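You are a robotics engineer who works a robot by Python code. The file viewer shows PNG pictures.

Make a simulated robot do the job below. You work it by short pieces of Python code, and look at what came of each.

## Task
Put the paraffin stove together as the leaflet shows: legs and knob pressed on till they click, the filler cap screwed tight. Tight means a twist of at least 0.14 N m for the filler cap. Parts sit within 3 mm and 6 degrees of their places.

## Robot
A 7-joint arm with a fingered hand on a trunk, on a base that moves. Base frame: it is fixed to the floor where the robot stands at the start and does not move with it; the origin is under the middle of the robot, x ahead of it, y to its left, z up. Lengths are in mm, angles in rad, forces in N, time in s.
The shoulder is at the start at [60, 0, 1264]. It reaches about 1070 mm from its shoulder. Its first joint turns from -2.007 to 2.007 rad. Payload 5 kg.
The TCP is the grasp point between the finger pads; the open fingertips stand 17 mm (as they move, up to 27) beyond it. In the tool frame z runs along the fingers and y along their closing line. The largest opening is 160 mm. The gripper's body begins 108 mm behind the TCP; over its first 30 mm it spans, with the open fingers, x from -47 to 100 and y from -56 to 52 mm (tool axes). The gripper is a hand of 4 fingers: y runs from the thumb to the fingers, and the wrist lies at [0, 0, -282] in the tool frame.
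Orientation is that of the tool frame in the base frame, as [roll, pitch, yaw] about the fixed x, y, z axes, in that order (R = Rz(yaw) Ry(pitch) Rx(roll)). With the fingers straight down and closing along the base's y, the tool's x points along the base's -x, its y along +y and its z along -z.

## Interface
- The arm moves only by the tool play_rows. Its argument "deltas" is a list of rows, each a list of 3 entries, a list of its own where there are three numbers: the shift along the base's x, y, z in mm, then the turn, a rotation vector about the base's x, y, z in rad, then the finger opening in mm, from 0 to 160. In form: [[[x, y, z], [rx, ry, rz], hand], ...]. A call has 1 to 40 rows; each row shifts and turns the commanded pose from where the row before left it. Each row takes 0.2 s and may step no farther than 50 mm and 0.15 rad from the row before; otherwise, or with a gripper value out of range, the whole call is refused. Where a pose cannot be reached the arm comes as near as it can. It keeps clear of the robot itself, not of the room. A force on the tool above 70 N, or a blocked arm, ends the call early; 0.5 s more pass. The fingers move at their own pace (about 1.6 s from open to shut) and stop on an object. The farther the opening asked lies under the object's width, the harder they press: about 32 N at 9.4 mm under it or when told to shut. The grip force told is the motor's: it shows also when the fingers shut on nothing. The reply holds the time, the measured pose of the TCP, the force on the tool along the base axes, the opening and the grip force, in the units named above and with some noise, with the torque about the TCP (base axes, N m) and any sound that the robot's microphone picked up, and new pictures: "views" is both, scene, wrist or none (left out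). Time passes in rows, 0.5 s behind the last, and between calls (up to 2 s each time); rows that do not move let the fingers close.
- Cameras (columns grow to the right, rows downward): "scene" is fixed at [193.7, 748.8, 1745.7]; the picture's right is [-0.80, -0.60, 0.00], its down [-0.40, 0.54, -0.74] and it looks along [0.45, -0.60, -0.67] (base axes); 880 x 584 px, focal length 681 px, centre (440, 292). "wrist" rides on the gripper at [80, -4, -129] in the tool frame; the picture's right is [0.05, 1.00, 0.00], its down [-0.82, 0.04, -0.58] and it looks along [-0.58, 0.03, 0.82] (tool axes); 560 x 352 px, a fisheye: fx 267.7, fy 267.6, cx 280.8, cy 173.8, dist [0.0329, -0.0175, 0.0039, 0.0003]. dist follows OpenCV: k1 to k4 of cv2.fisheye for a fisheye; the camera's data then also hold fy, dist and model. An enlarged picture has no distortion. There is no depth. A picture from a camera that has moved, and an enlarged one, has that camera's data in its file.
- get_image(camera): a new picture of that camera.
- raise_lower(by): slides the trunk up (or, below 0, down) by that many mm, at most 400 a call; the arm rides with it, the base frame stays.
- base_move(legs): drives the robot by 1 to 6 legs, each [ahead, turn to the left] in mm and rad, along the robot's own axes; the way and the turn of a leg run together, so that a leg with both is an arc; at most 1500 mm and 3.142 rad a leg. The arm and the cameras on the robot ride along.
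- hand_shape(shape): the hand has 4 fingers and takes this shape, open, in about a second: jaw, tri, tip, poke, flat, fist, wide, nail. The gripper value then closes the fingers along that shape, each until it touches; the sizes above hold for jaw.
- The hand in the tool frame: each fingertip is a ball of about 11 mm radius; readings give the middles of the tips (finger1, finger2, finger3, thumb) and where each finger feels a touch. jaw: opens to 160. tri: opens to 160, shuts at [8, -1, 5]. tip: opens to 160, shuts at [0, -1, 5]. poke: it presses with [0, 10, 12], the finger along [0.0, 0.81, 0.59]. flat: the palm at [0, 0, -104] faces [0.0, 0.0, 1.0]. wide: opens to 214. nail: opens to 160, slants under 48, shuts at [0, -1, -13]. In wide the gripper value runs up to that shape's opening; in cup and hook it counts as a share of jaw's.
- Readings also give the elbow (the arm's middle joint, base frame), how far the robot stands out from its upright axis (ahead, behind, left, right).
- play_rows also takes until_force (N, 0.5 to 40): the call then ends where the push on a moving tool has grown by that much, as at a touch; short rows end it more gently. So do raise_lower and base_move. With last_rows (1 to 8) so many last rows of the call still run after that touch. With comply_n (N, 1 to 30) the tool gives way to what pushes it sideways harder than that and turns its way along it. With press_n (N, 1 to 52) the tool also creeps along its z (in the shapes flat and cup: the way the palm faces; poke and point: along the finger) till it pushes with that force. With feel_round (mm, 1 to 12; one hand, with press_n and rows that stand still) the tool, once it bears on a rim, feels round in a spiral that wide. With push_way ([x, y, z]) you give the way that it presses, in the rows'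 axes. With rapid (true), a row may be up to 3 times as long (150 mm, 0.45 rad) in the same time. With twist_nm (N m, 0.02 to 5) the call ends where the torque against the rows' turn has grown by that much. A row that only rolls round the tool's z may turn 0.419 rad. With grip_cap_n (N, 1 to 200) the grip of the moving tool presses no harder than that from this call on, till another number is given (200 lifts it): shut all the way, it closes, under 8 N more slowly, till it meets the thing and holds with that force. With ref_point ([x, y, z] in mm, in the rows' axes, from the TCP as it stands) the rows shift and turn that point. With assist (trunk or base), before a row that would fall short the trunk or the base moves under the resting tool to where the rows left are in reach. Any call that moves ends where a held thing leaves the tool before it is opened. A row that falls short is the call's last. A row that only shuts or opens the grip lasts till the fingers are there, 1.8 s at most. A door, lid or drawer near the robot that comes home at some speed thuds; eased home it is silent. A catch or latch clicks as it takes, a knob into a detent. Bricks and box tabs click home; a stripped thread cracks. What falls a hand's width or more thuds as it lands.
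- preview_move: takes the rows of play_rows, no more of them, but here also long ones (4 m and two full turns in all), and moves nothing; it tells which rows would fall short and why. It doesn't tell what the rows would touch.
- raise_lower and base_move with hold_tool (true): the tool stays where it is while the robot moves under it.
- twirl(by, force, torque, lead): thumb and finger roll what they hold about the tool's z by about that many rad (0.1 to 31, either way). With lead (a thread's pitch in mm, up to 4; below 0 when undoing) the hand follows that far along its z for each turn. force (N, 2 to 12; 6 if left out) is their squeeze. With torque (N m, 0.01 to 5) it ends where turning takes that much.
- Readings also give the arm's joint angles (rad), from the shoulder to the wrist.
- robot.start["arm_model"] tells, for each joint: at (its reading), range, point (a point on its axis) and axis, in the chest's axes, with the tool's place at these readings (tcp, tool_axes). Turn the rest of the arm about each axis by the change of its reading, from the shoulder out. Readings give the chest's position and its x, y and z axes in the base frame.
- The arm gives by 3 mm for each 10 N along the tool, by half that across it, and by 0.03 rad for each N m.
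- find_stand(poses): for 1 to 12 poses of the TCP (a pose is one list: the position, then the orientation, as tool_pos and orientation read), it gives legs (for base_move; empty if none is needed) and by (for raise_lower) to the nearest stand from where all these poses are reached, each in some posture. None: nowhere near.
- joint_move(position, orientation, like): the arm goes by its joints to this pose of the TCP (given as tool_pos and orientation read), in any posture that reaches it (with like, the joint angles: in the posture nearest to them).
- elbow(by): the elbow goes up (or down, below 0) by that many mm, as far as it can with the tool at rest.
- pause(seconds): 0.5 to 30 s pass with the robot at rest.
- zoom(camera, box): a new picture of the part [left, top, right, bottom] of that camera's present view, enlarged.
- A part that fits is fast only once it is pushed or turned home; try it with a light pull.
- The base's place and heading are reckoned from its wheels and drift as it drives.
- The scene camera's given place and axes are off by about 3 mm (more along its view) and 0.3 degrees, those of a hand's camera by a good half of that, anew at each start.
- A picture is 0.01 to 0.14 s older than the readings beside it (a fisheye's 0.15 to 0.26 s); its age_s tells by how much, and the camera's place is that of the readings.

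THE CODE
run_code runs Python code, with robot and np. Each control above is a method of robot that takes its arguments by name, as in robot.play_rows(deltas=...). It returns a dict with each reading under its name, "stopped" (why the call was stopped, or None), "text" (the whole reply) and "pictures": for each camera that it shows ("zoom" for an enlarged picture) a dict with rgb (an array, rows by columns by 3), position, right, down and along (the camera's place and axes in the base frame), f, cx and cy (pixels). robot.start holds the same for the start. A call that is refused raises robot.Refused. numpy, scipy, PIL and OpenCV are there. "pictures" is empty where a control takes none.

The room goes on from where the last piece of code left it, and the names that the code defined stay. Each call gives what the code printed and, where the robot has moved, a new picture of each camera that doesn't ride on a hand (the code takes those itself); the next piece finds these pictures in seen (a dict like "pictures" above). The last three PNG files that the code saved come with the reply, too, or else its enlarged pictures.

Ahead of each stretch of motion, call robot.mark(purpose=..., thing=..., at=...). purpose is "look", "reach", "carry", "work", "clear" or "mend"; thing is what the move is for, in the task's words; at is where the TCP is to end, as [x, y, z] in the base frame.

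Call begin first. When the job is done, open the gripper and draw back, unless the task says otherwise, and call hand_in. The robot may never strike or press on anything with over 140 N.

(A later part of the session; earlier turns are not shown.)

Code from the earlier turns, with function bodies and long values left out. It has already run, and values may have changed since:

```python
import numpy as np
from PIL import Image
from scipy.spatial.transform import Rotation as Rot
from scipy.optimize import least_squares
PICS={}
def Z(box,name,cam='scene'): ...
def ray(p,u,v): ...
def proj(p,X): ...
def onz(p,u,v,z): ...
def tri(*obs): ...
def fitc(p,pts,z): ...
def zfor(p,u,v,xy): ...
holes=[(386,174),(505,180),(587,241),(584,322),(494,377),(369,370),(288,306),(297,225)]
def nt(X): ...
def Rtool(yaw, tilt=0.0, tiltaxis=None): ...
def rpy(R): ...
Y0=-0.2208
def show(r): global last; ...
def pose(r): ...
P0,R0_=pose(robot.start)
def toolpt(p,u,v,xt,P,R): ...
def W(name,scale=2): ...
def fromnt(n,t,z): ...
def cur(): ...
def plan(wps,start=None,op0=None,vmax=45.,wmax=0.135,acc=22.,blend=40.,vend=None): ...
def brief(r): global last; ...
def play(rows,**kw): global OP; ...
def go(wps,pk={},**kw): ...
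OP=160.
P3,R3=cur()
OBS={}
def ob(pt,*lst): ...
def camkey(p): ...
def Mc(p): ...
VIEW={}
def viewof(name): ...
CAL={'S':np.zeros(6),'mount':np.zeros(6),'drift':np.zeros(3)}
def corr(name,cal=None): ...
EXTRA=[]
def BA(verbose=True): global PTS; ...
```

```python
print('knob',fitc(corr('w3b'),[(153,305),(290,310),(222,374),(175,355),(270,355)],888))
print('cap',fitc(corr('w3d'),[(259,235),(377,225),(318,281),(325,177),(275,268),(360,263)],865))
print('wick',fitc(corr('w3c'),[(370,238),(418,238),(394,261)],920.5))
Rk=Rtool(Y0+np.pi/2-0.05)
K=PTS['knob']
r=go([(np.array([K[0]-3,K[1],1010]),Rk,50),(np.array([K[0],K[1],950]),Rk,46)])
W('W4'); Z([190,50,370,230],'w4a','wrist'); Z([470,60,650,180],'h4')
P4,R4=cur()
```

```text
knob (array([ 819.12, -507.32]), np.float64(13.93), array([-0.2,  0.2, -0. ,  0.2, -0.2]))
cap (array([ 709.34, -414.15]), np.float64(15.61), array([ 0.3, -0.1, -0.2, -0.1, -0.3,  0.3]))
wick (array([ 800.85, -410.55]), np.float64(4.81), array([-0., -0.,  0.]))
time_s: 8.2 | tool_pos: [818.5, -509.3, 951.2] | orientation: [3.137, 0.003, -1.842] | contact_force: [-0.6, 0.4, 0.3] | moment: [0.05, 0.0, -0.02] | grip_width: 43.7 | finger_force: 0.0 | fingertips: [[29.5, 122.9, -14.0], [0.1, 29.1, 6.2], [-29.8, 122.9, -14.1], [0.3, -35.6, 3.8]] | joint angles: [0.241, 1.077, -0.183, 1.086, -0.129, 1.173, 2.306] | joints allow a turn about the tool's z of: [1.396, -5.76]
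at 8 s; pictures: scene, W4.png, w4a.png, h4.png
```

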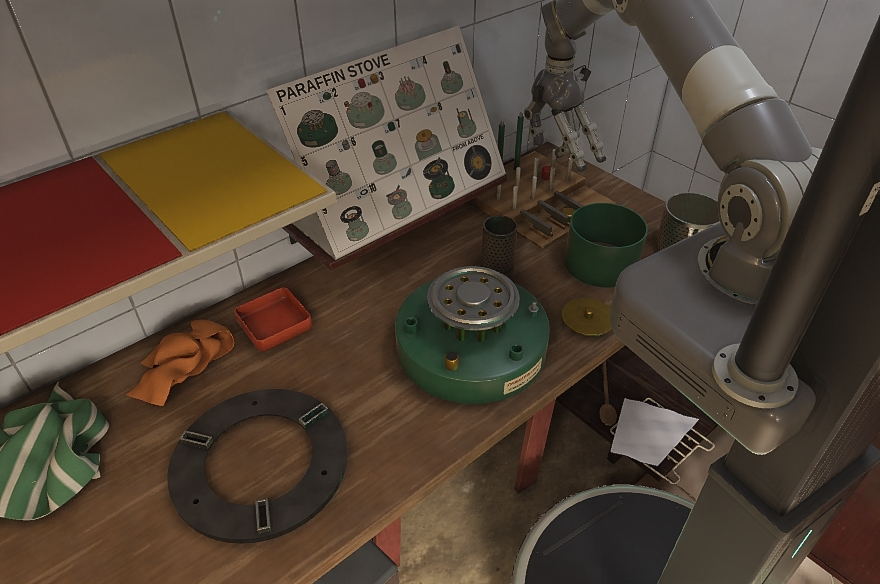

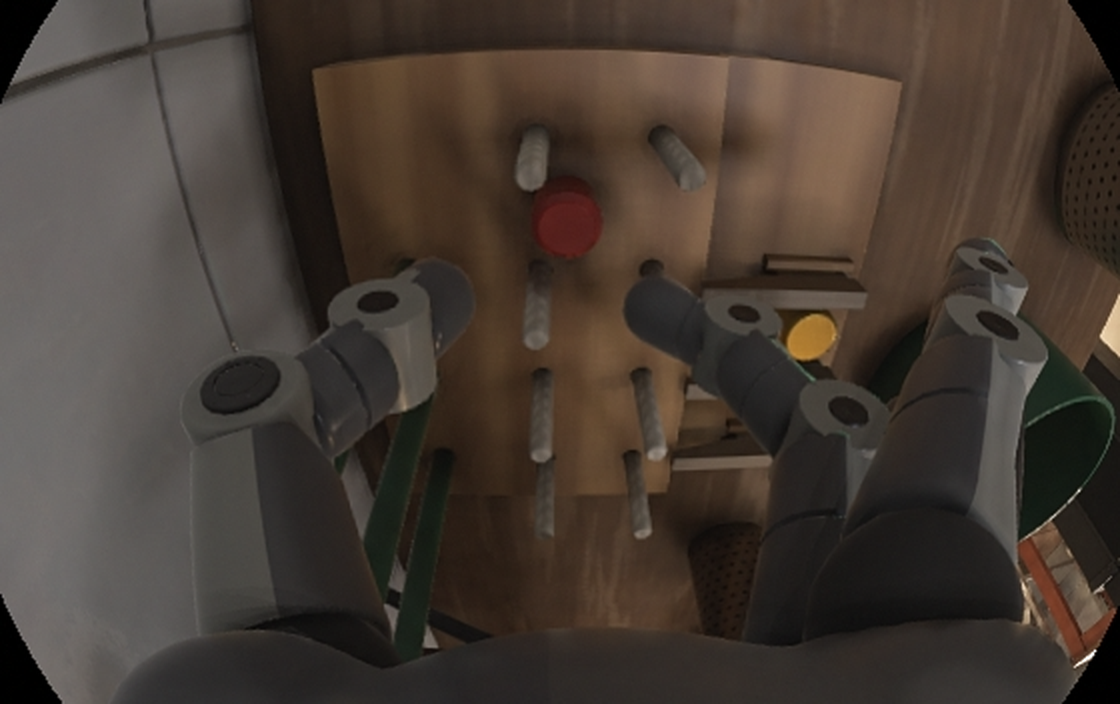

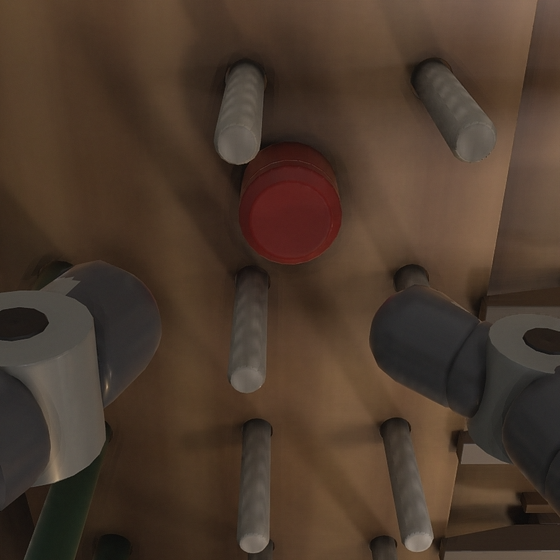

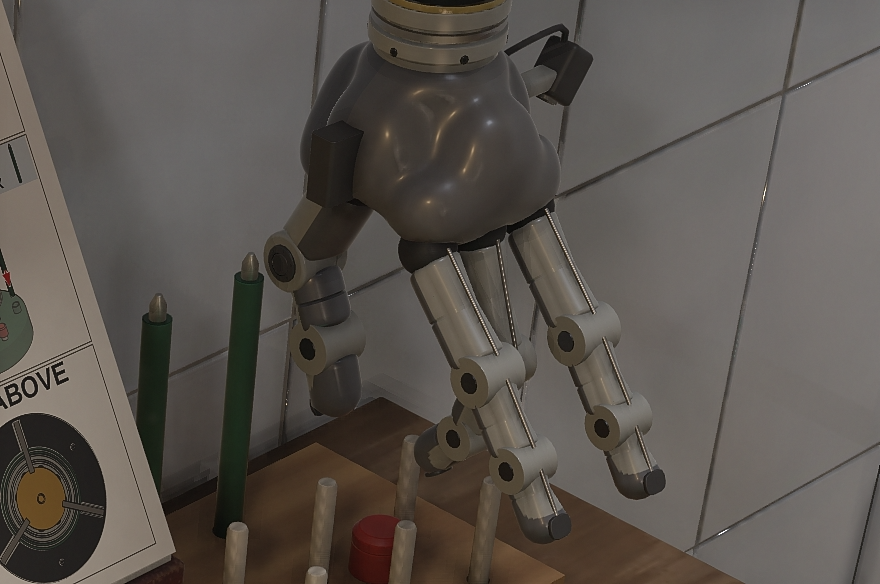

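```python
for nm,P,R in (('W1',P0,R0_),('W3',P3,R3),('W4',P4,R4)):
    w=PICS[nm]; print(R.T@(w['position']-P), np.round(Rot.from_matrix(R.T@Mc(w)).as_rotvec(),4).tolist())
for n,(u,v,x) in {'f1 pip':(997,324,42),'f1 dip':(992,263,41),'th pip':(240,383,14),'th dip':(377,301,12),'f2 dip':(744,314,11),'f2 pip':(848,410,12)}.items():
    print(n,toolpt(corr('W4'),u/2,v/2,x,P4,R4))
for n,(u,v,x) in {'th pip':(281,263,-14),'th dip':(307,348,-12),'f2 dip':(452,438,-11),'f3 pip':(469,382,-42),'f3 dip':(505,471,-41),'f1 pip':(566,341,18),'f1 dip':(601,428,19),'f3 mcp':(418,255,-30),'box':(320,165,-40),'camhouse':(565,72,90)}.items():
    print('scene',n,toolpt(corr('h4'),u,v,x,P4,R4))
ob('wb0',('w4a',238,143));ob('wf0',('w4a',475,141));ob('wb1',('w4a',247,379));ob('wb2',('w4a',254,543));ob('wf2',('w4a',418,541));ob('knob',('w4a',289,222))
ob('tc2',('W4',313/2-.25,69/2-.25));ob('tc1',('W4',729/2-.25,57/2-.25));ob('lt1',('W4',902/2-.25,82/2-.25));ob('tc3',('W4',667/2-.25,493/2-.25));ob('wf3',('W4',642/2-.25,532/2-.25));ob('wb3',('W4',545/2-.25,532/2-.25));ob('cap',('W4',811/2-.25,338/2-.25))
BA()
```

```text
[  81.23   -3.33 -128.62] [-0.4923, -0.4655, 1.4665]
[  80.27   -4.72 -130.48] [-0.4897, -0.4662, 1.4656]
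[  79.29   -5.16 -128.56] [-0.4893, -0.4646, 1.4679]
f1 pip [ 42.    75.91 -62.87]
f1 dip [ 41.   103.96 -30.37]
th pip [ 14.   -68.33 -53.19]
th dip [ 12.   -48.64 -16.25]
f2 dip [ 11.    45.29 -13.47]
f2 pip [ 12.    58.29 -52.04]
scene th pip [-14.   -70.8  -53.83]
scene th dip [-12.   -50.76 -17.42]
scene f2 dip [-11.    44.95 -12.1 ]
scene f3 pip [-42.    77.51 -65.53]
scene f3 dip [-41.   103.79 -32.98]
scene f1 pip [ 18.    78.53 -65.78]
scene f1 dip [ 19.   104.79 -33.52]
scene f3 mcp [ -30.     28.52 -102.51]
scene box [ -40.    -26.32 -127.16]
scene camhouse [  90.     -3.99 -142.1 ]
rms px 0.7192010656008568 bad [('w0b', 'tabFR', array([0.3, 3.6]))]
S [-2.7123, 0.9508, 1.1379, 0.0041, -0.0024, -0.0005]
mount [-1.0729, 0.2132, 0.6407, -0.0009, -0.002, 0.0027]
drift [2.1294, -0.8743, 0.0012]
wf0 [ 774.87 -529.66  920.99] [ 872.04 -347.1   920.99] [1.07 1.01 2.21]
wf1 [ 787.9  -470.86  921.02] [ 871.87 -286.87  921.02] [1.07 1.02 2.2 ]
wf2 [ 800.98 -412.47  921.32] [ 871.84 -227.03  921.32] [1.06 1.06 2.17]
wf3 [ 813.87 -353.49  921.4 ] [ 871.5  -166.66  921.4 ] [1.08 1.11 2.17]
wb0 [ 823.9  -540.61  921.01] [ 922.27 -347.04  921.01] [1.16 1.1  2.27]
wb1 [ 836.85 -481.91  921.07] [ 922.06 -286.93  921.07] [1.14 1.11 2.23]
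wb2 [ 849.79 -422.89  921.4 ] [ 921.75 -226.51  921.4 ] [1.14 1.14 2.2 ]
wb3 [ 863.08 -363.75  920.69] [ 921.77 -165.89  920.69] [1.23 1.47 2.45]
knob [ 819.24 -508.21  889.67] [ 910.63 -316.45  889.67] [1.12 1.07 2.29]
tc1 [ 743.19 -558.18  866.2 ] [ 847.37 -381.86  866.2 ] [1.14 1.05 2.3 ]
tc2 [ 903.75 -593.13  867.11] [1011.69 -380.8   867.11] [1.45 1.36 2.44]
tc3 [ 796.98 -315.36  867.57] [ 846.68 -133.15  867.57] [1.08 1.39 2.47]
lt1 [ 650.8  -537.45  845.4 ] [ 752.69 -381.86  845.4 ] [1.07 1.04 2.32]
lt2 [ 703.82 -293.7   845.26] [ 751.04 -132.42  845.26] [0.97 0.99 2.23]
s0a [ 766.63 -461.01  873.57] [ 848.96 -281.92  873.57] [1.05 1.   2.27]
s0b [ 768.14 -451.34  873.37] [ 848.32 -272.15  873.37] [1.04 1.   2.26]
s1a [ 778.44 -406.92  873.62] [ 848.64 -226.55  873.62] [1.05 1.03 2.25]
s1b [ 780.   -397.14  873.67] [ 848.02 -216.67  873.67] [1.04 1.03 2.24]
s2a [ 790.31 -353.29  873.57] [ 848.48 -171.62  873.57] [1.05 1.07 2.23]
s2b [ 791.86 -343.31  874.01] [ 847.8  -161.55  874.01] [1.06 1.08 2.23]
s1c [ 694.76 -388.74  873.44] [ 763.01 -227.14  873.44] [0.95 0.92 2.2 ]
s1d [ 695.65 -378.88  873.27] [ 761.73 -217.33  873.27] [0.95 0.92 2.2 ]
s2c [ 706.41 -334.62  873.41] [ 762.52 -171.78  873.41] [0.96 0.96 2.19]
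s2d [ 707.62 -325.11  873.47] [ 761.63 -162.24  873.47] [0.97 0.98 2.19]
cap [ 709.51 -415.99  865.82] [ 783.37 -250.5   865.82] [0.96 0.92 2.22]
leg0 [ 895.17 -493.71 1016.2 ] [ 981.54 -285.67 1016.2 ] [1.45 1.47 2.25]
leg1 [ 908.74 -436.15 1015.07] [ 982.18 -226.54 1015.07] [1.3  1.33 2.15]
leg2 [ 920.7  -378.11 1016.29] [ 981.14 -167.29 1016.29] [1.62 1.7  2.35]
sockC [693.57 -72.41 923.09] [692.57  81.24 923.09] [1.24 1.81 2.39]
stem [586.   -49.85 931.84] [582.68  79.69 931.84] [1.05 1.19 2.16]
tabFR [ 357.81 -574.14  836.94] [ 474.85 -481.83  836.94] [1.16 1.2  2.38]
leafBR [ 809.04 -298.62  985.98] [ 854.78 -114.18  985.98] [1.11 1.19 2.1 ]
at 8 s; pictures: none, as the robot has not moved
```

```python
from PIL import ImageDraw
MNT=[]
for nm,P,R in (('W1',P0,R0_),('W3',P3,R3),('W4',P4,R4)):
    w=PICS[nm]; MNT.append(np.r_[R.T@(w['position']-P),Rot.from_matrix(R.T@Mc(w)).as_rotvec()])
def mount():
    m=np.mean(MNT,0); return m[:3],Rot.from_rotvec(m[3:]).as_matrix()
def tcp_of(name):
    w=PICS[name]; mp,mR=mount(); R=Rot.from_matrix(Mc(w)@mR.T).as_matrix(); return w['position']-R@mp,R
def overlay(name,curves=(),marks=(),out=None,scale=1):
    p=corr(name); im=Image.fromarray(p['rgb']); 
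    if scale!=1: im=im.resize((im.width*scale,im.height*scale),Image.LANCZOS)
    d=ImageDraw.Draw(im)
    for c in curves:
        uv=(proj(p,c)+0.5)*scale-0.5
        for u,v in uv: d.point((round(u),round(v)),fill=(0,255,255))
    for m in marks:
        u,v=(proj(p,m)[0]+0.5)*scale-0.5; d.line([u-4,v,u+4,v],fill=(255,0,255)); d.line([u,v-4,u,v+4],fill=(255,0,255))
    im.save((out or name+'_o')+'.png')
def circ(c,r,ax=(0,0,1),n=90):
    ax=np.array(ax,float); ax/=np.linalg.norm(ax); a=np.cross(ax,[0.3,0.9,0.1]); a/=np.linalg.norm(a); b=np.cross(ax,a); th=np.linspace(0,2*np.pi,n,endpoint=False)[:,None]
    return np.array(c)+r*(np.cos(th)*a+np.sin(th)*b)
def ball(name,c,r=11): return circ(c,r,np.array(c)-corr(name)['position'])
P,R=tcp_of('W4'); print(P,tcp_of('W3')[0],{k:CAL[k].round(4).tolist() for k in ('w0','w2','w3','w4')})
tips=[P+R@np.array(t) for t in last['fingertips']]
Z([215,115,345,185],'w4b','wrist'); Z([530,125,620,185],'h4b')
overlay('w4b',[ball('w4b',t) for t in tips],tips); overlay('h4b',[ball('h4b',t) for t in tips],tips)
```

```text
[ 819.51 -508.74  950.43] [ 779.81 -518.59 1075.46] {'w0': [0.0357, -0.0154, -0.1464, -0.0001, 0.0003, -0.0], 'w2': [-0.0616, -0.0117, -0.0044, -0.0006, -0.0001, 0.0005], 'w3': [-0.42, -0.8679, -0.2808, -0.0005, 0.0008, -0.0006], 'w4': [0.4988, 0.9279, 0.4651, 0.0007, -0.0003, -0.0]}
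at 8 s; pictures: h4b.png, w4b_o.png, h4b_o.png
```

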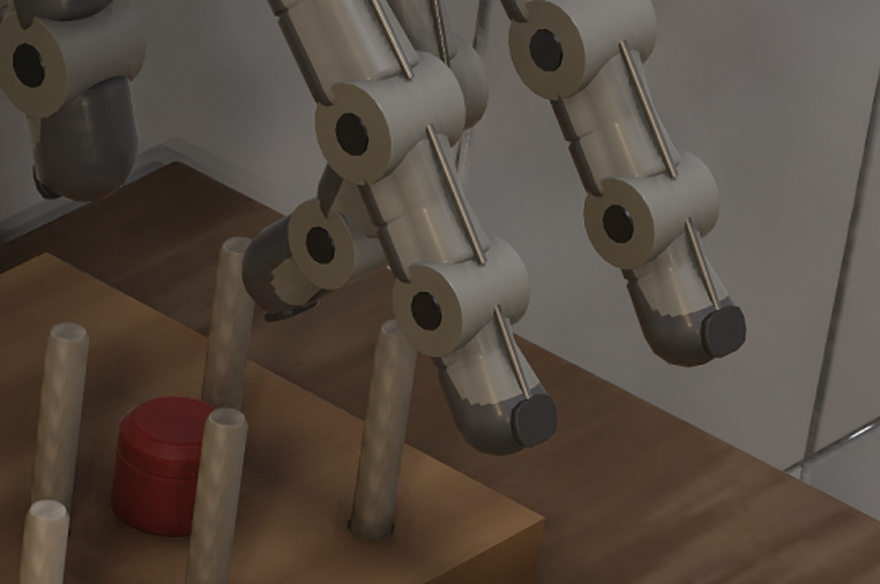

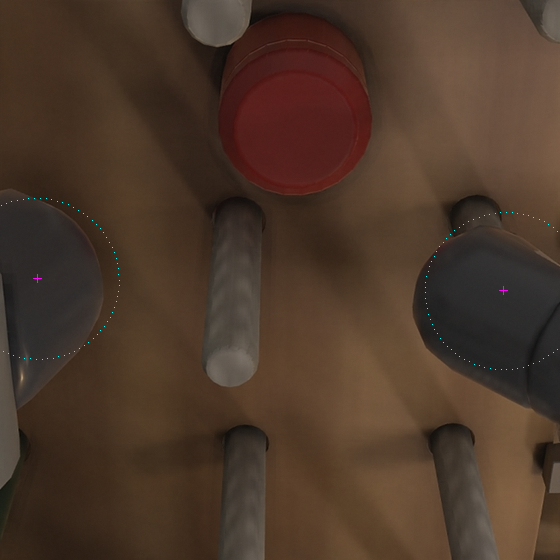

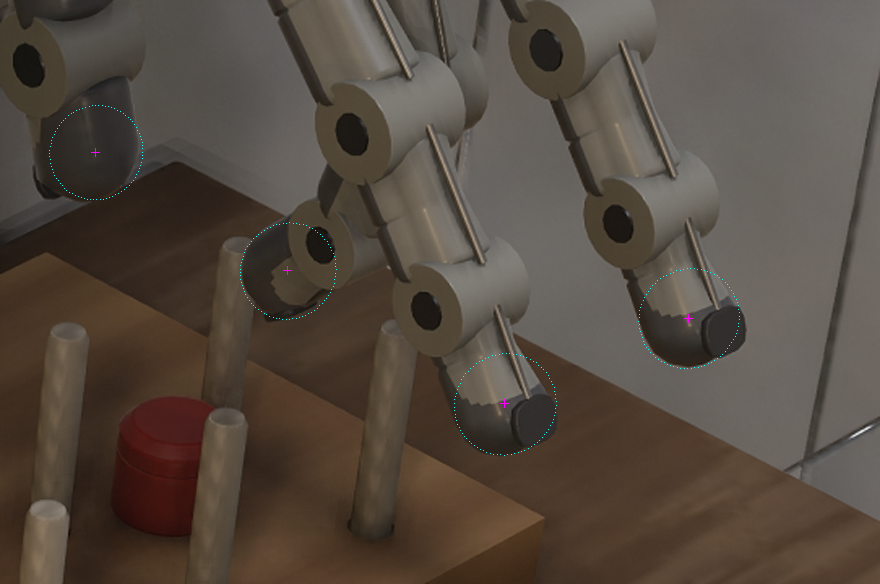

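```python
MP=np.array([80.2,-4.1,-129.1]); MR=mount()[1]
def mount(): return MP,MR
def tcp_true(name,cal=None):
    cal=CAL if cal is None else cal
    P,R=tcp_of(name); v=viewof(name)
    if v in cal:
        dR=Rot.from_rotvec(cal[v][3:]).as_matrix(); c=PICS[name]['position']; P=c+cal[v][:3]+dR@(P-c); R=dR@R
    return P,R
def tipobs(wname,pic,tip,u,v,sig):
    def f(cal,pts):
        P,R=tcp_true(wname,cal); return (proj(corr(pic,cal),P+R@np.array(tip))[0]-[u,v])/sig
    EXTRA.append(f)
T4=last['fingertips']
tipobs('W4','w4b',T4[3],20,278,5);tipobs('W4','w4b',T4[1],485,297,5)
for t,(u,v) in zip(T4,[(686,317),(287,271),(500,402),(87,150)]): tipobs('W4','h4b',t,u,v,3)
import inspect
_BAsrc=None
def BA(verbose=True,only=None):
    global PTS
    names=list(OBS); pics=sorted({o[0] for n in names for o in OBS[n]})
    views=sorted({viewof(p) for p in pics}-{'S'})
    keys=[('S',6,[4,4,4,.006,.006,.007]),('mount',6,[1.7,1.7,2.2,.003,.003,.003]),('drift',3,[3,3,.005])]+[(v,6,[.8,.8,.8,.0012,.0012,.0012]) for v in views]
    sig=np.concatenate([k[2] for k in keys]); nc=len(sig)
    X0=np.concatenate([tri(*[(corr(p),u,v) for p,u,v in OBS[n]])[0] for n in names])
    def unpack(x):
        cal={};i=0
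        for k,n,_ in keys: cal[k]=x[i:i+n]*sig[i:i+n]; i+=n
        return cal,dict(zip(names,x[nc:].reshape(-1,3)))
    bypic={p:[(n,u,v) for n in names for q,u,v in OBS[n] if q==p] for p in pics}
    UV={p:np.array([[u,v] for _,u,v in bypic[p]]) for p in pics}
    def res(x,det=False):
        cal,pts=unpack(x); out=[x[:nc]];D=[]
        for p in pics:
            e=proj(corr(p,cal),np.array([pts[n] for n,_,_ in bypic[p]]))-UV[p]
            out.append(e.ravel()/(0.7 if p[0]=='W' else 1.2))
            if det: D+=[(p,b[0],ee) for b,ee in zip(bypic[p],e)]
        for f in EXTRA: out.append(np.atleast_1d(f(cal,pts)))
        return D if det else np.concatenate(out)
    x0=np.concatenate([CAL.get(k,np.zeros(n)) for k,n,_ in keys])/sig
    s=least_squares(res,np.r_[x0,X0],loss='soft_l1',f_scale=2.,max_nfev=25)
    cal,PTS=unpack(s.x); CAL.update(cal)
    C=np.linalg.inv(s.jac.T@s.jac); sd=np.sqrt(np.diag(C)); BA.sd=dict(zip(names,sd[nc:].reshape(-1,3)))
    D=res(s.x,True); print('rms px %.2f'%np.sqrt(np.mean([e@e for _,_,e in D])/2),'bad',[(p,n,e.round(1)) for p,n,e in D if np.abs(e).max()>3])
    for k in ['S','mount']+views[-3:]: print(k,np.round(CAL[k],4).tolist())
    if verbose:
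        for n in (only or names): print(n,PTS[n],nt(PTS[n]),BA.sd[n])
BA(only=['knob','cap','wf0','wb0','wb3','leg0','tc1','stem','sockC'])
print([f(CAL,PTS).round(1) for f in EXTRA]); print(tcp_true('W4')[0],tcp_true('W3')[0])
P,R=tcp_true('W4'); print('knob in tool',R.T@(PTS['knob']-P), Rot.from_matrix(R@Rk.T).as_rotvec().round(4).tolist())
```

```text
rms px 0.70 bad [('w0b', 'tabFR', array([0.4, 3.6]))]
S [-1.8904, -1.2112, -1.7816, 0.0029, -0.0029, -0.0005]
mount [0.052, 1.1732, 1.0248, -0.0016, -0.0016, 0.0017]
w2 [-0.3601, 0.0584, -0.0454, -0.0008, 0.0002, 0.0008]
w3 [-0.245, -0.9048, -0.2747, -0.0002, 0.001, -0.0015]
w4 [0.5379, 0.9746, 1.0815, 0.001, -0.0004, 0.0003]
knob [ 818.31 -507.14  891.41] [ 909.49 -315.61  891.41] [0.77 0.84 1.  ]
cap [ 709.   -415.19  867.52] [ 782.7  -249.83  867.52] [0.76 0.83 1.  ]
wf0 [ 774.14 -528.56  922.57] [ 871.08 -346.18  922.57] [0.72 0.8  0.92]
wb0 [ 822.95 -539.43  922.66] [ 921.09 -346.09  922.66] [0.77 0.83 0.97]
wb3 [ 862.06 -362.92  921.82] [ 920.59 -165.3   921.82] [0.95 1.3  1.44]
leg0 [ 894.02 -492.61 1017.45] [ 980.18 -284.85 1017.45] [1.06 1.22 1.06]
tc1 [ 742.71 -557.15  867.87] [ 846.68 -380.95  867.87] [0.82 0.85 1.04]
stem [585.75 -50.1  932.91] [582.49  79.39 932.91] [1.04 1.22 1.17]
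sockC [692.85 -72.51 924.4 ] [691.9   80.99 924.4 ] [1.18 1.78 1.52]
[array([0.9, 0.3]), array([ 1.2, -1. ]), array([-0.8, -0.2]), array([-1.8, -0.6]), array([-0.2,  0. ]), array([0.8, 0.2])]
[ 820.34 -507.77  951.72] [ 779.84 -519.66 1075.28]
knob in tool [ 0.1   1.85 60.32] [0.0038, 0.0037, -0.0011]
at 8 s; pictures: none, as the robot has not moved
```

```python
CMD=[tcp_true('W4')[0].copy(),Rk.copy()]
def cur(): return CMD[0].copy(),CMD[1].copy()
def resync(r=None):
    P,R=pose(r or last); CMD[0]=P; CMD[1]=R
def play(rows,**kw):
    global OP
    r=robot.play_rows(deltas=rows,**kw); OP=rows[-1][2]; brief(r)
    if r['stopped'] or 'press_n' in kw or 'comply_n' in kw: resync(r); print('STOPPED:',r['stopped'])
    else:
        for d,w,o in rows: CMD[0]=CMD[0]+np.array(d); CMD[1]=Rot.from_rotvec(w).as_matrix()@CMD[1]
        P,R=pose(r); print('   meas-cmd',P-CMD[0],Rot.from_matrix(R@CMD[1].T).as_rotvec().round(3).tolist())
    return r
def still(o,n=1): return [[[0,0,0],[0,0,0],float(o)] for _ in range(n)]
K=PTS['knob']; G=K-Rk@np.array([0,-2.5,0]); G[2]=888.0
rows=plan([(G+[0,0,40],Rk,44),(G,Rk,44)],vmax=25,vend=8)
r=play(rows)
r=play(still(15,2),grip_cap_n=22)
W('W5'); Z([200,80,360,240],'w5a','wrist')
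```

```text
time_s: 9.7 | tool_pos: [816.5, -507.8, 888.5] | orientation: [3.138, 0.003, -1.842] | contact_force: [0.1, 0.2, 0.3] | moment: [0.01, 0.0, 0.01] | grip_width: 43.5 | finger_force: 0.1 | fingertips: [[30.0, 123.9, -13.7], [-0.5, 34.1, 5.9], [-30.3, 120.1, -12.0], [0.0, -33.7, 4.2]] | joint angles: [0.246, 1.173, -0.178, 1.073, -0.08, 1.072, 2.327] | joints allow a turn about the tool's z of: [1.222, -5.76]
   meas-cmd [ 0.6  -1.33  0.5 ] [0.004, 0.003, -0.0]
time_s: 11.2 | tool_pos: [816.4, -507.8, 888.5] | orientation: [3.138, 0.003, -1.842] | contact_force: [0.4, 0.7, 0.5] | mean force: [-0.05, 0.19, -0.06] | moment: [0.0, 0.01, 0.01] | grip_width: 24.0 | finger_force: 22.5 | fingertips: [[29.7, 106.6, -0.3], [-0.3, 22.1, 5.7], [-29.7, 106.2, -0.4], [-0.1, -22.6, 2.8]] | touch: [-, [-0.3, 14.6, 4.7], -, [1.6, -12.5, 2.9]] | joint angles: [0.246, 1.173, -0.178, 1.075, -0.08, 1.072, 2.327] | joints allow a turn about the tool's z of: [1.222, -5.76]
   meas-cmd [ 0.5  -1.33  0.5 ] [0.004, 0.003, -0.0]
at 11 s; pictures: scene, W5.png, w5a.png
```

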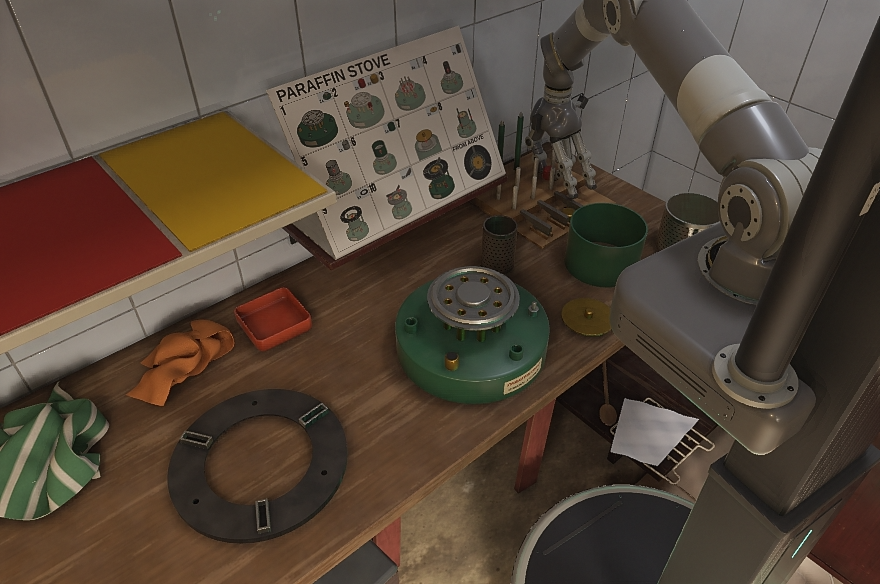

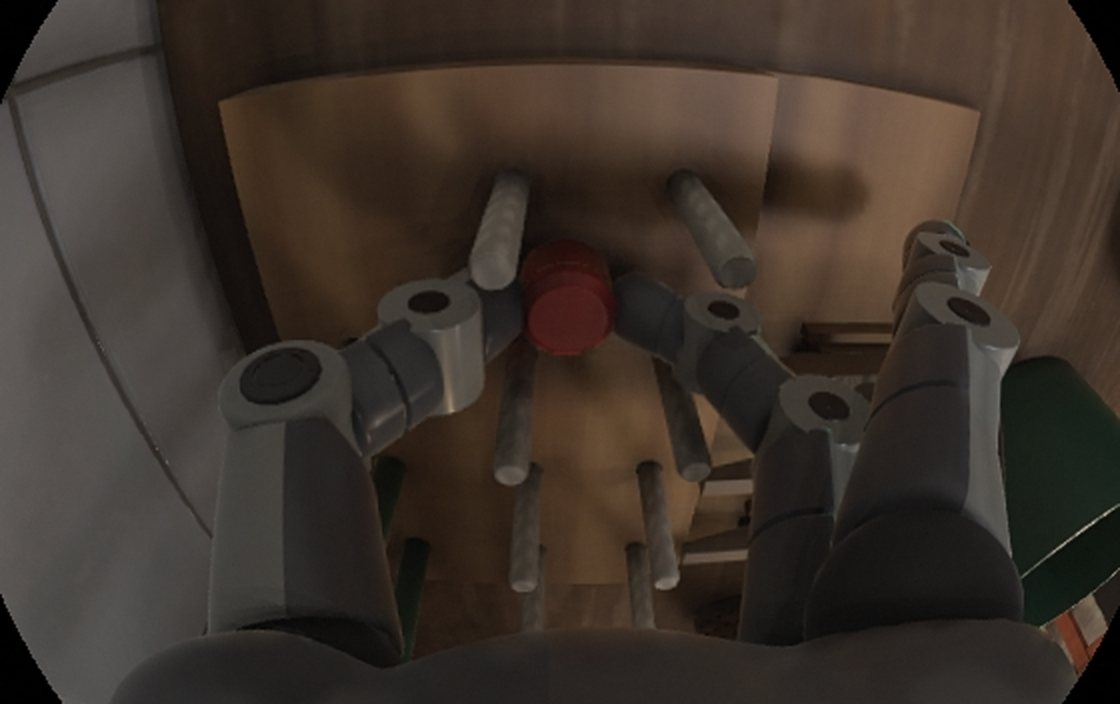

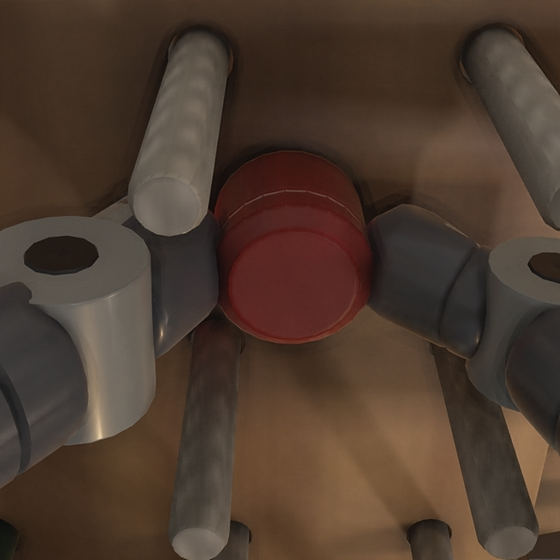

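```python
Rs=Rtool(Y0+np.pi/2-0.594)
st=PTS['stem']
robot.mark(purpose='carry',thing='knob',at=[float(st[0]),float(st[1]),940])
wps=[(G+[0,0,100],Rk,15,35),(fromnt(740,-200,1025),Rtool(Y0+np.pi/2-0.3),15,120),(st+[0,0,80],Rs,15,30),(st+[0,0,45],Rs,15)]
rows=plan(wps); print(len(rows),robot.preview_move(deltas=rows)['text'])
r=play(rows)
W('W6'); Z([220,70,340,190],'w6a','wrist'); Z([480,240,590,330],'h6')
```

```text
17 every row is in reach
fingertips at the last pose, as now bent (base frame): [[491.0, 5.0, 978.0], [570.0, -35.0, 971.0], [534.0, 46.0, 977.0], [600.0, -67.0, 974.0]]
time_s: 15.6 | tool_pos: [584.9, -50.0, 977.0] | orientation: [3.137, 0.002, -2.382] | contact_force: [-1.3, -0.1, 0.8] | moment: [-0.01, 0.0, -0.03] | grip_width: 23.3 | finger_force: 21.9 | fingertips: [[29.7, 98.5, 3.1], [-0.6, 21.3, 5.7], [-29.9, 102.3, 2.1], [-0.1, -22.6, 2.8]] | touch: [-, [-1.1, 14.4, 4.9], -, [0.7, -13.0, 2.2]] | joint angles: [-1.36, 0.565, -1.051, 2.525, 0.876, 0.665, 2.845] | joints allow a turn about the tool's z of: [1.047, -6.283]
   meas-cmd [-0.85  0.1  -0.91] [0.005, 0.002, 0.004]
at 16 s; pictures: scene, W6.png, w6a.png, h6.png
```

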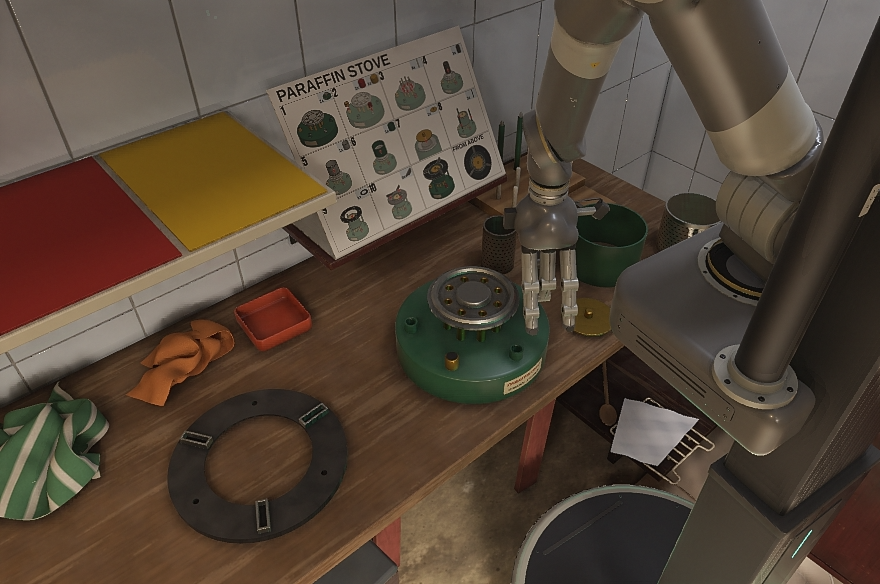

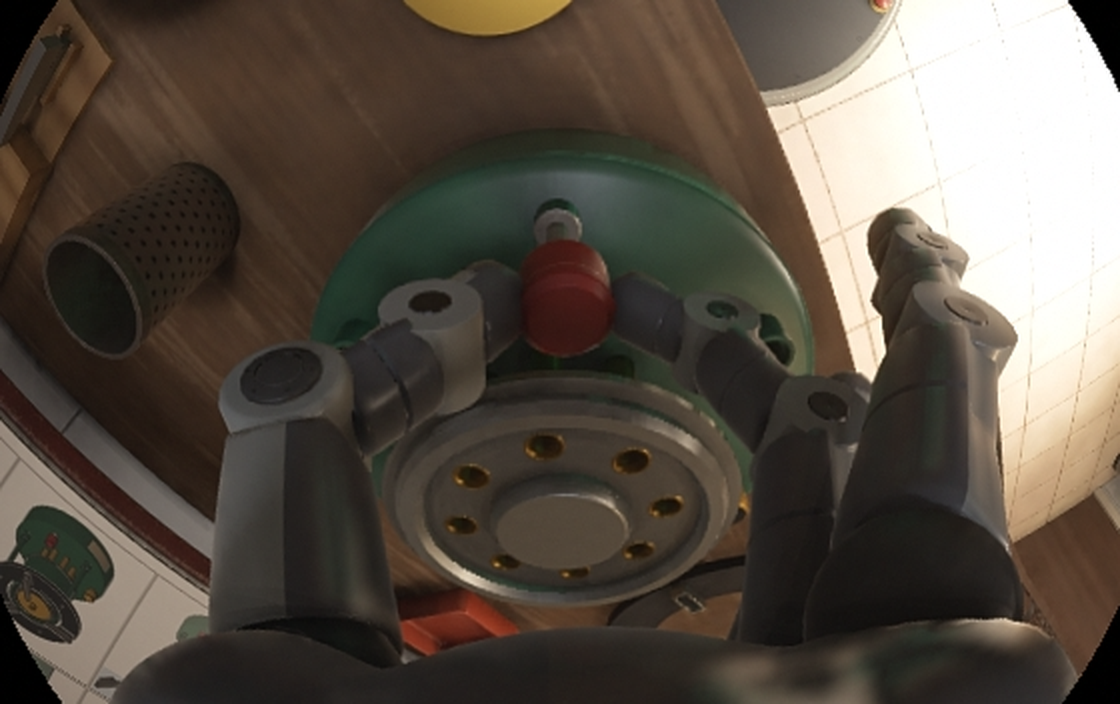

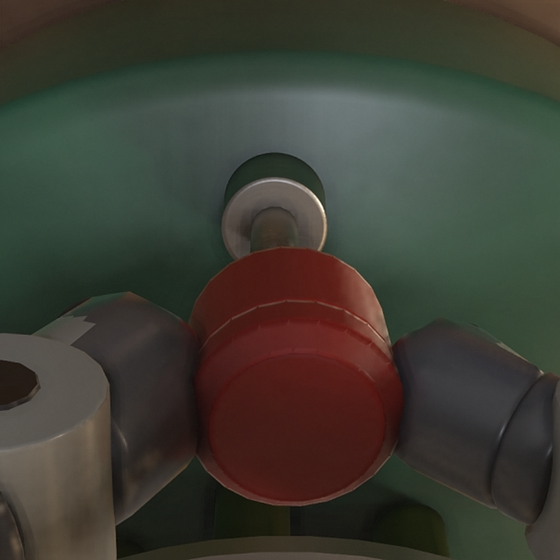

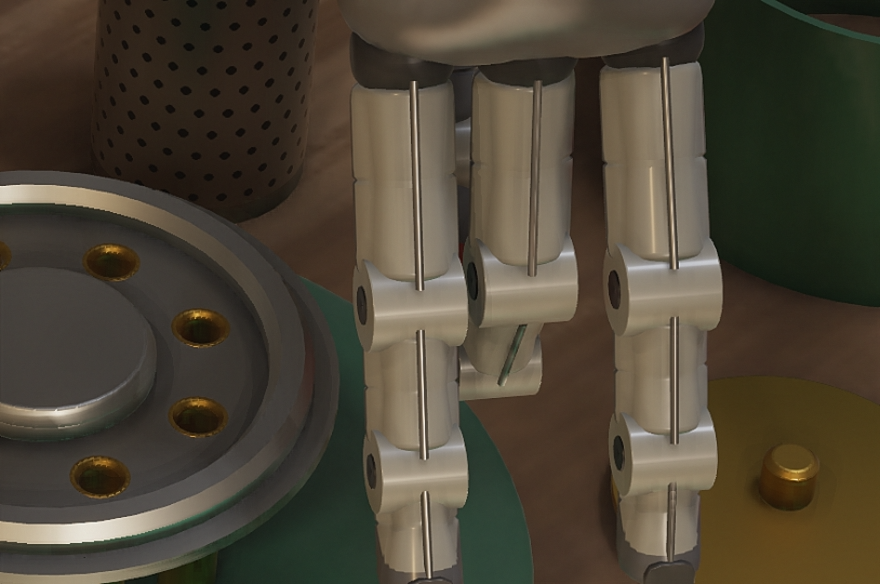

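```python
Z([205,185,355,305],'w6b','wrist'); Z([10,70,130,190],'w6c','wrist')
for z in (958,962): 
    print(z,[nt(onz(corr('tk1'),u,v,z)).round(1) for u,v in holes])
print([nt(onz(corr('W6'),u/2,v/2,960)).round(1) for u,v in [(544,446),(631,460),(666,506),(639,550),(574,572),(505,562),(460,524),(471,476)]])
```

```text
958 [array([686.8, 150.6, 958. ]), array([661.9, 125.9, 958. ]), array([626.7, 126.5, 958. ]), array([602.5, 151.2, 958. ]), array([602.7, 186. , 958. ]), array([627.7, 210.5, 958. ]), array([662.4, 210.3, 958. ]), array([686.9, 185.5, 958. ])]
962 [array([683.5, 153.8, 962. ]), array([658.6, 129.2, 962. ]), array([623.6, 129.7, 962. ]), array([599.5, 154.3, 962. ]), array([599.8, 189. , 962. ]), array([624.6, 213.4, 962. ]), array([659.2, 213.2, 962. ]), array([683.6, 188.5, 962. ])]
[array([624.6, 136.8, 960. ]), array([599.3, 162. , 960. ]), array([599.4, 198.3, 960. ]), array([624.9, 224.2, 960. ]), array([662.2, 225. , 960. ]), array([687.2, 198.9, 960. ]), array([686.2, 161.6, 960. ]), array([660.4, 136.7, 960. ])]
at 16 s; pictures: w6b.png, w6c.png
```

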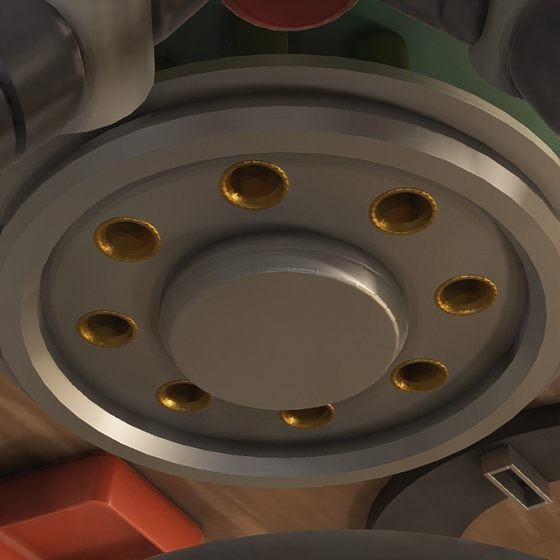

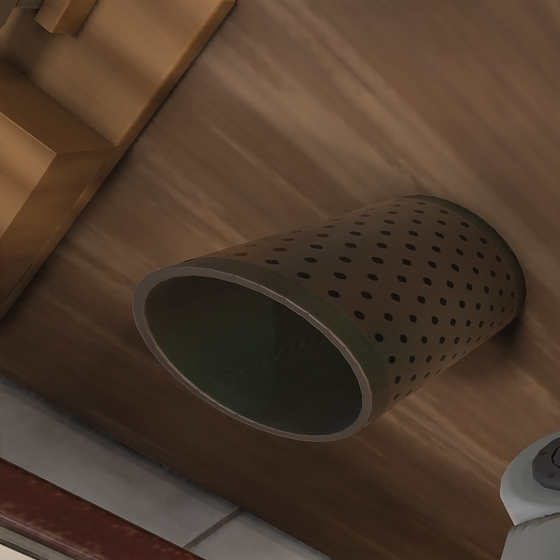

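```python
for i,(uv,w) in enumerate(zip(holes,[(107,328),(127,239),(254,185),(403,211),(465,295),(419,375),None,(184,395)])):
    if w: ob('h%d'%i,('tk1',*uv),('w6b',*w))
ob('collar',('tk1',797,350),('w6a',274,226),('w2c',381,301))
ob('lt2',('w6c',236,1)); ob('tc3',('w6c',58,152))
ob('wb0',('w5a',163,205)); ob('wb1',('w5a',197,543)); ob('wf1',('w5a',534,541))
ob('tc2',('W5',219/2-.25,102/2-.25));ob('tc1',('W5',778/2-.25,78/2-.25));ob('lt1',('W5',980/2-.25,112/2-.25));ob('wf0',('W5',737/2-.25,272/2-.25));ob('wb2',('W5',524/2-.25,581/2-.25));ob('wf2',('W5',665/2-.25,579/2-.25))
BA(only=['h%d'%i for i in (0,1,2,3,4,5,7)]+['collar','stem','sockC','knob','cap'])
print(proj(corr('w2c'),[PTS['h%d'%i] for i in (0,1,2,3)]))
P6,R6=tcp_true('W6'); print(P6,CMD[0],tcp_true('W5')[0],G)
def fitcyl(pic,obs,x0,prior):
    """obs: list of (u,v,h,r): outline points on the circle of radius r, h along the axis; x = centre(3), tilt(2)"""
    p=corr(pic)
    def res(x):
        ax=np.array([x[3],x[4],1]); ax/=np.linalg.norm(ax); o=[]
        for u,v,h,r in obs:
            c=x[:3]+ax*h; oo,d=ray(p,u,v); X=oo+d*((c-oo)@ax)/(d@ax); o.append((np.linalg.norm(X-c)-r)/0.15)
        return np.r_[o,(x-x0)/prior]
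    return least_squares(res,x0)
top=[(207,425),(386,420),(297,353),(297,488),(230,375),(360,372),(232,468),(362,468)]
print(fitc(corr('w6a'),top,P6[2]+3.4))
print(fitc(corr('w6a'),[(289,247),(240,258),(205,285),(335,256),(372,287)],P6[2]+3.4-23.3))
print(fitc(corr('w6a'),[(250,496),(297,505),(355,489),(385,462),(215,473)],P6[2]+3.4-2.5))
print(fitc(corr('w6a'),[(221,228),(326,228),(274,177),(237,191),(311,191)],PTS['collar'][2]))
```

```text
rms px 1.30 bad [('t1', 'wf1', array([3.9, 0. ])), ('t2', 'lt2', array([-0.2,  3.1])), ('w0b', 'tabFR', array([0.3, 3.8])), ('w2b', 'wb1', array([3.1, 1.6])), ('w3b', 'wf1', array([ 5.9, -0.1])), ('w5a', 'wf1', array([-15.1,   0.4]))]
S [-1.7223, -1.5971, 1.0205, 0.0051, -0.0027, -0.0011]
mount [0.6016, 1.2536, 0.519, -0.0005, -0.0049, 0.0008]
w4 [0.6694, 0.6221, 0.077, 0.0007, -0.0002, 0.0004]
w5 [0.4656, -0.2643, 0.6402, 0.0005, -0.0002, -0.0005]
w6 [-0.6163, 0.1022, 0.7881, -0.0012, -0.0003, 0.0002]
h0 [698.44   4.04 965.85] [680.59 156.9  965.85] [0.88 0.84 0.91]
h1 [668.99 -14.47 965.87] [655.9  132.39 965.87] [0.84 0.81 0.92]
h2 [635.26  -6.5  965.64] [621.25 132.78 965.64] [0.81 0.84 0.93]
h3 [616.89  22.84 965.66] [596.9  157.38 965.66] [0.81 0.9  0.93]
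h4 [624.75  56.46 965.79] [597.2  191.91 965.79] [0.84 0.96 0.93]
h5 [654.08  74.9  965.89] [621.79 216.32 965.89] [0.88 0.98 0.94]
h7 [706.14  37.72 965.9 ] [680.72 191.45 965.9 ] [0.9  0.9  0.93]
collar [586.46 -50.65 916.18] [583.3   79.01 916.18] [0.72 0.76 0.97]
stem [586.24 -50.99 931.63] [583.16  78.64 931.63] [0.77 0.87 0.95]
sockC [693.12 -73.06 922.62] [692.27  80.51 922.62] [0.94 1.54 1.34]
knob [ 818.51 -507.77  890.07] [ 909.82 -316.17  890.07] [0.65 0.67 0.8 ]
cap [ 709.1  -415.74  866.19] [ 782.92 -250.34  866.19] [0.64 0.69 0.8 ]
[[475.19 447.32]
 [467.75 420.87]
 [512.23 377.26]
 [587.4  341.57]]
[584.53 -50.32 977.58] [585.75 -50.1  977.91] [ 816.12 -506.91  886.96] [ 815.9  -506.47  888.  ]
(array([583.56, -48.98]), np.float64(10.8), array([ 0.6,  0.5, -0.7, -0.8,  0.1, -0. ,  0. ,  0.2]))
(array([584.79, -49.16]), np.float64(14.46), array([-0. , -0.1,  0. ,  0.1, -0.1]))
(array([584.41, -48.2 ]), np.float64(13.49), array([-0.,  0., -0., -0.,  0.]))
(array([586.7 , -50.55]), np.float64(9.06), array([ 0. , -0. , -0. , -0. ,  0.1]))
at 16 s; pictures: none, as the robot has not moved
```

```python
OBS['wf1']=[o for o in OBS['wf1'] if o[0]!='w5a']
BA(only=['h0','h3','collar','stem','knob','tc1','cap'])
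P5,R5=tcp_true('W5');P6,R6=tcp_true('W6')
zt=PTS['knob'][2]; zb=PTS['tc1'][2]
print(fitc(corr('w5a'),[(229,287),(360,287),(294,228),(294,337),(247,247),(342,247),(247,322),(342,322)],zt))
print(fitc(corr('w5a'),[(289,151),(250,160),(222,184),(325,158),(353,182)],zb))
print(fitc(corr('w5a'),[(294,344),(260,337),(232,318),(335,335),(360,314)],zt-2.5))
Kt=R5.T@(onz(corr('w5a'),294,284,zt)-P5); print('knob top in tool',Kt)
print('now',P6+R6@Kt, 'by w6a',onz(corr('w6a'),297,423,(P6+R6@Kt)[2]), 'axis',R6@R5.T@[0,0,1])
Kw=P6+R6@Kt
overlay('w6a',[circ(Kw,11.2),circ(Kw-[0,0,2.5],13.95),circ(Kw-[0,0,zt-zb],13.95),circ(PTS['collar'],9)],[PTS['stem']],scale=2)
```

```text
rms px 0.76 bad [('w0b', 'tabFR', array([0.3, 3.8])), ('w2b', 'wb1', array([3.3, 1.5]))]
S [-1.5875, -1.1515, 0.8936, 0.0049, -0.0026, -0.0012]
mount [0.6433, 1.2539, 0.4154, -0.0006, -0.0049, 0.0005]
w4 [0.6694, 0.6703, 0.0874, 0.0007, -0.0002, 0.0003]
w5 [0.3069, -0.3702, 0.8418, 0.0006, -0.0004, -0.0001]
w6 [-0.5839, 0.1574, 0.7005, -0.0012, -0.0002, 0.0001]
h0 [698.5    4.18 965.77] [680.61 157.05 965.77] [0.87 0.84 0.91]
h3 [616.92  22.99 965.57] [596.89 157.54 965.57] [0.8  0.9  0.92]
collar [586.48 -50.56 916.06] [583.3   79.11 916.06] [0.72 0.76 0.96]
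stem [586.28 -50.88 931.53] [583.18  78.75 931.53] [0.77 0.87 0.95]
knob [ 818.53 -507.73  890.08] [ 909.83 -316.14  890.08] [0.64 0.67 0.81]
tc1 [ 742.72 -557.75  866.7 ] [ 846.82 -381.54  866.7 ] [0.67 0.69 0.85]
cap [ 709.12 -415.69  866.17] [ 782.92 -250.29  866.17] [0.63 0.69 0.8 ]
(array([ 814.22, -505.5 ]), np.float64(11.11), array([ 0.1,  0.1,  0.1, -0.3, -0.1, -0.2,  0.1,  0.2]))
(array([ 815.24, -505.25]), np.float64(14.87), array([-0.1, -0. ,  0. ,  0.1, -0.1]))
(array([ 814.24, -504.9 ]), np.float64(13.61), array([-0. , -0.1,  0. ,  0.1, -0.1]))
knob top in tool [-0.62  1.97 -2.9 ]
now [583.66 -48.41 980.39] by w6a [583.7  -48.66 980.39] axis [0. 0. 1.]
at 16 s; pictures: w6a_o.png
```

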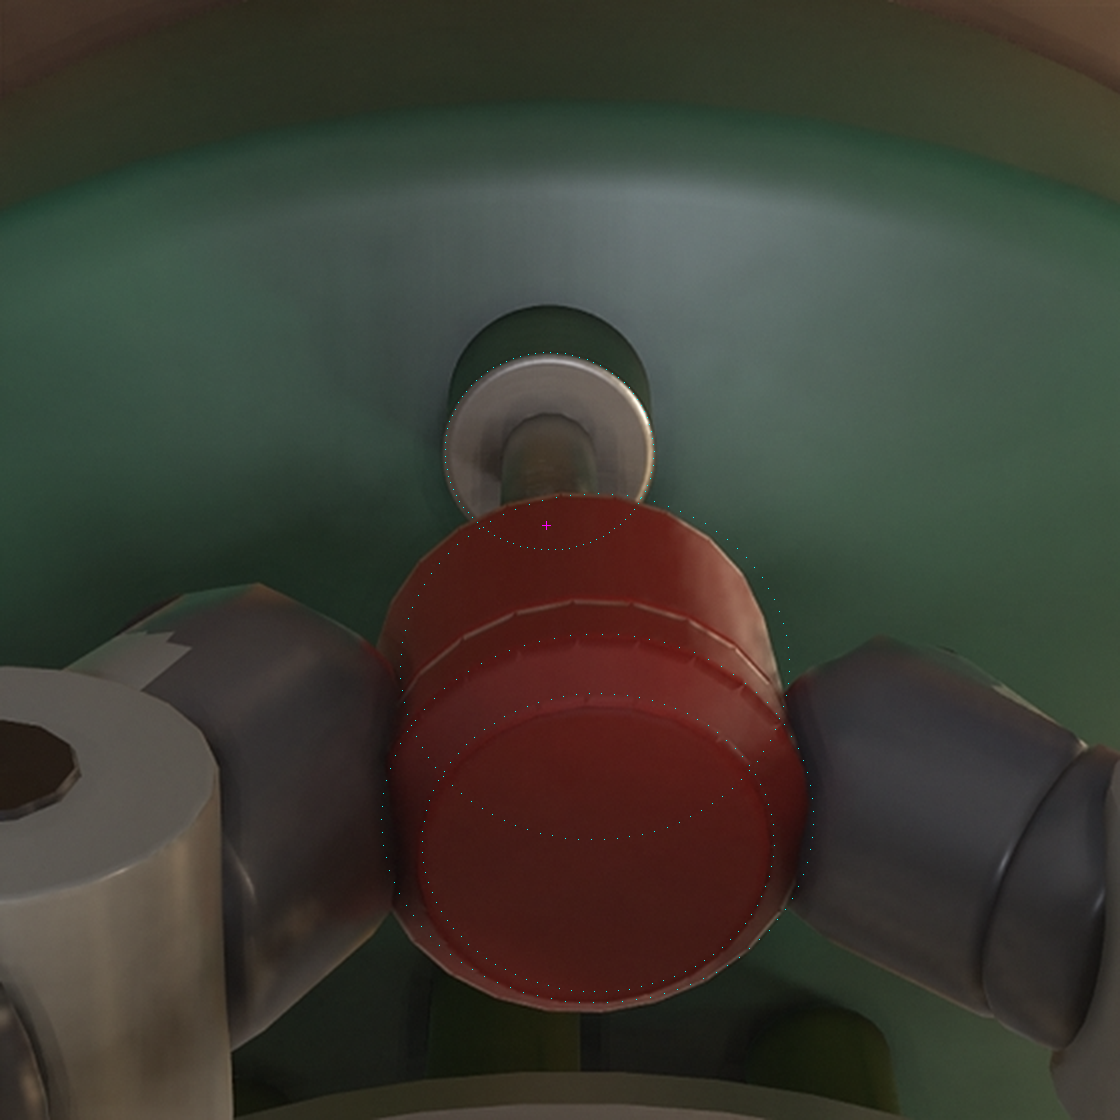

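```python
Kb=np.array([-0.6,0.55,20.5])
def alignR(R,axis_tool,target=(0,0,-1)):
    a=R@np.array(axis_tool,float); a/=np.linalg.norm(a); t=np.array(target,float); w=np.cross(a,t); s=np.linalg.norm(w)
    return Rot.from_rotvec(w/max(s,1e-9)*np.arctan2(s,a@t)).as_matrix()@R
def adopt(name):
    P,R=tcp_true(name); CMD[0]=P.copy(); CMD[1]=R.copy()
adopt('W6')
Rp=alignR(CMD[1],[0,-0.048,1])
tgt=np.array([586.45,-50.65,935.0])
Pp=tgt-Rp@Kb
r=play(plan([(Pp+[0,0,6],Rp,15),(Pp,Rp,15)],vmax=10,acc=6))
r=play([[[0,0,-2.],[0,0,0],15]]*11,until_force=6)
print('knob bottom z',(CMD[0]+CMD[1]@Kb))
W('W7'); Z([220,90,340,210],'w7a','wrist')
```

```text
time_s: 16.9 | tool_pos: [589.1, -53.7, 954.8] | orientation: [3.097, 0.005, -2.382] | contact_force: [-1.0, -0.1, -0.9] | moment: [-0.01, -0.01, -0.01] | grip_width: 23.3 | finger_force: 21.6 | fingertips: [[29.7, 98.5, 3.1], [-0.6, 21.3, 5.7], [-29.9, 102.3, 2.1], [-0.1, -22.6, 2.8]] | touch: [-, [-0.6, 14.3, 5.0], -, [1.4, -13.6, 2.4]] | joint angles: [-1.264, 0.661, -0.986, 2.494, 0.988, 0.731, 2.69] | joints allow a turn about the tool's z of: [0.698, -6.283]
   meas-cmd [ 2.03 -1.53 -0.65] [0.001, -0.006, 0.0]
time_s: 19.7 | tool_pos: [586.9, -52.6, 936.0] | orientation: [3.095, 0.004, -2.382] | contact_force: [-2.0, 1.2, -0.2] | moment: [0.02, 0.02, -0.03] | grip_width: 23.9 | finger_force: 22.1 | fingertips: [[29.6, 95.5, 3.7], [-0.4, 21.0, 5.0], [-29.9, 102.3, 2.1], [-0.1, -22.6, 2.8]] | touch: [-, [-1.6, 13.3, 3.8], -, [0.3, -13.0, 1.3]] | joint angles: [-1.211, 0.703, -0.918, 2.491, 1.084, 0.709, 2.625] | joints allow a turn about the tool's z of: [0.524, -6.283] | heard: snap | stopped in row 11: the force on the tool changed by as much as was asked; the commanded pose now lies on the row's line, as far along as the tool got
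STOPPED: stopped in row 11: the force on the tool changed by as much as was asked; the commanded pose now lies on the row's line, as far along as the tool got
knob bottom z [586.36 -51.04 915.55]
at 20 s; pictures: scene, W7.png, w7a.png
```

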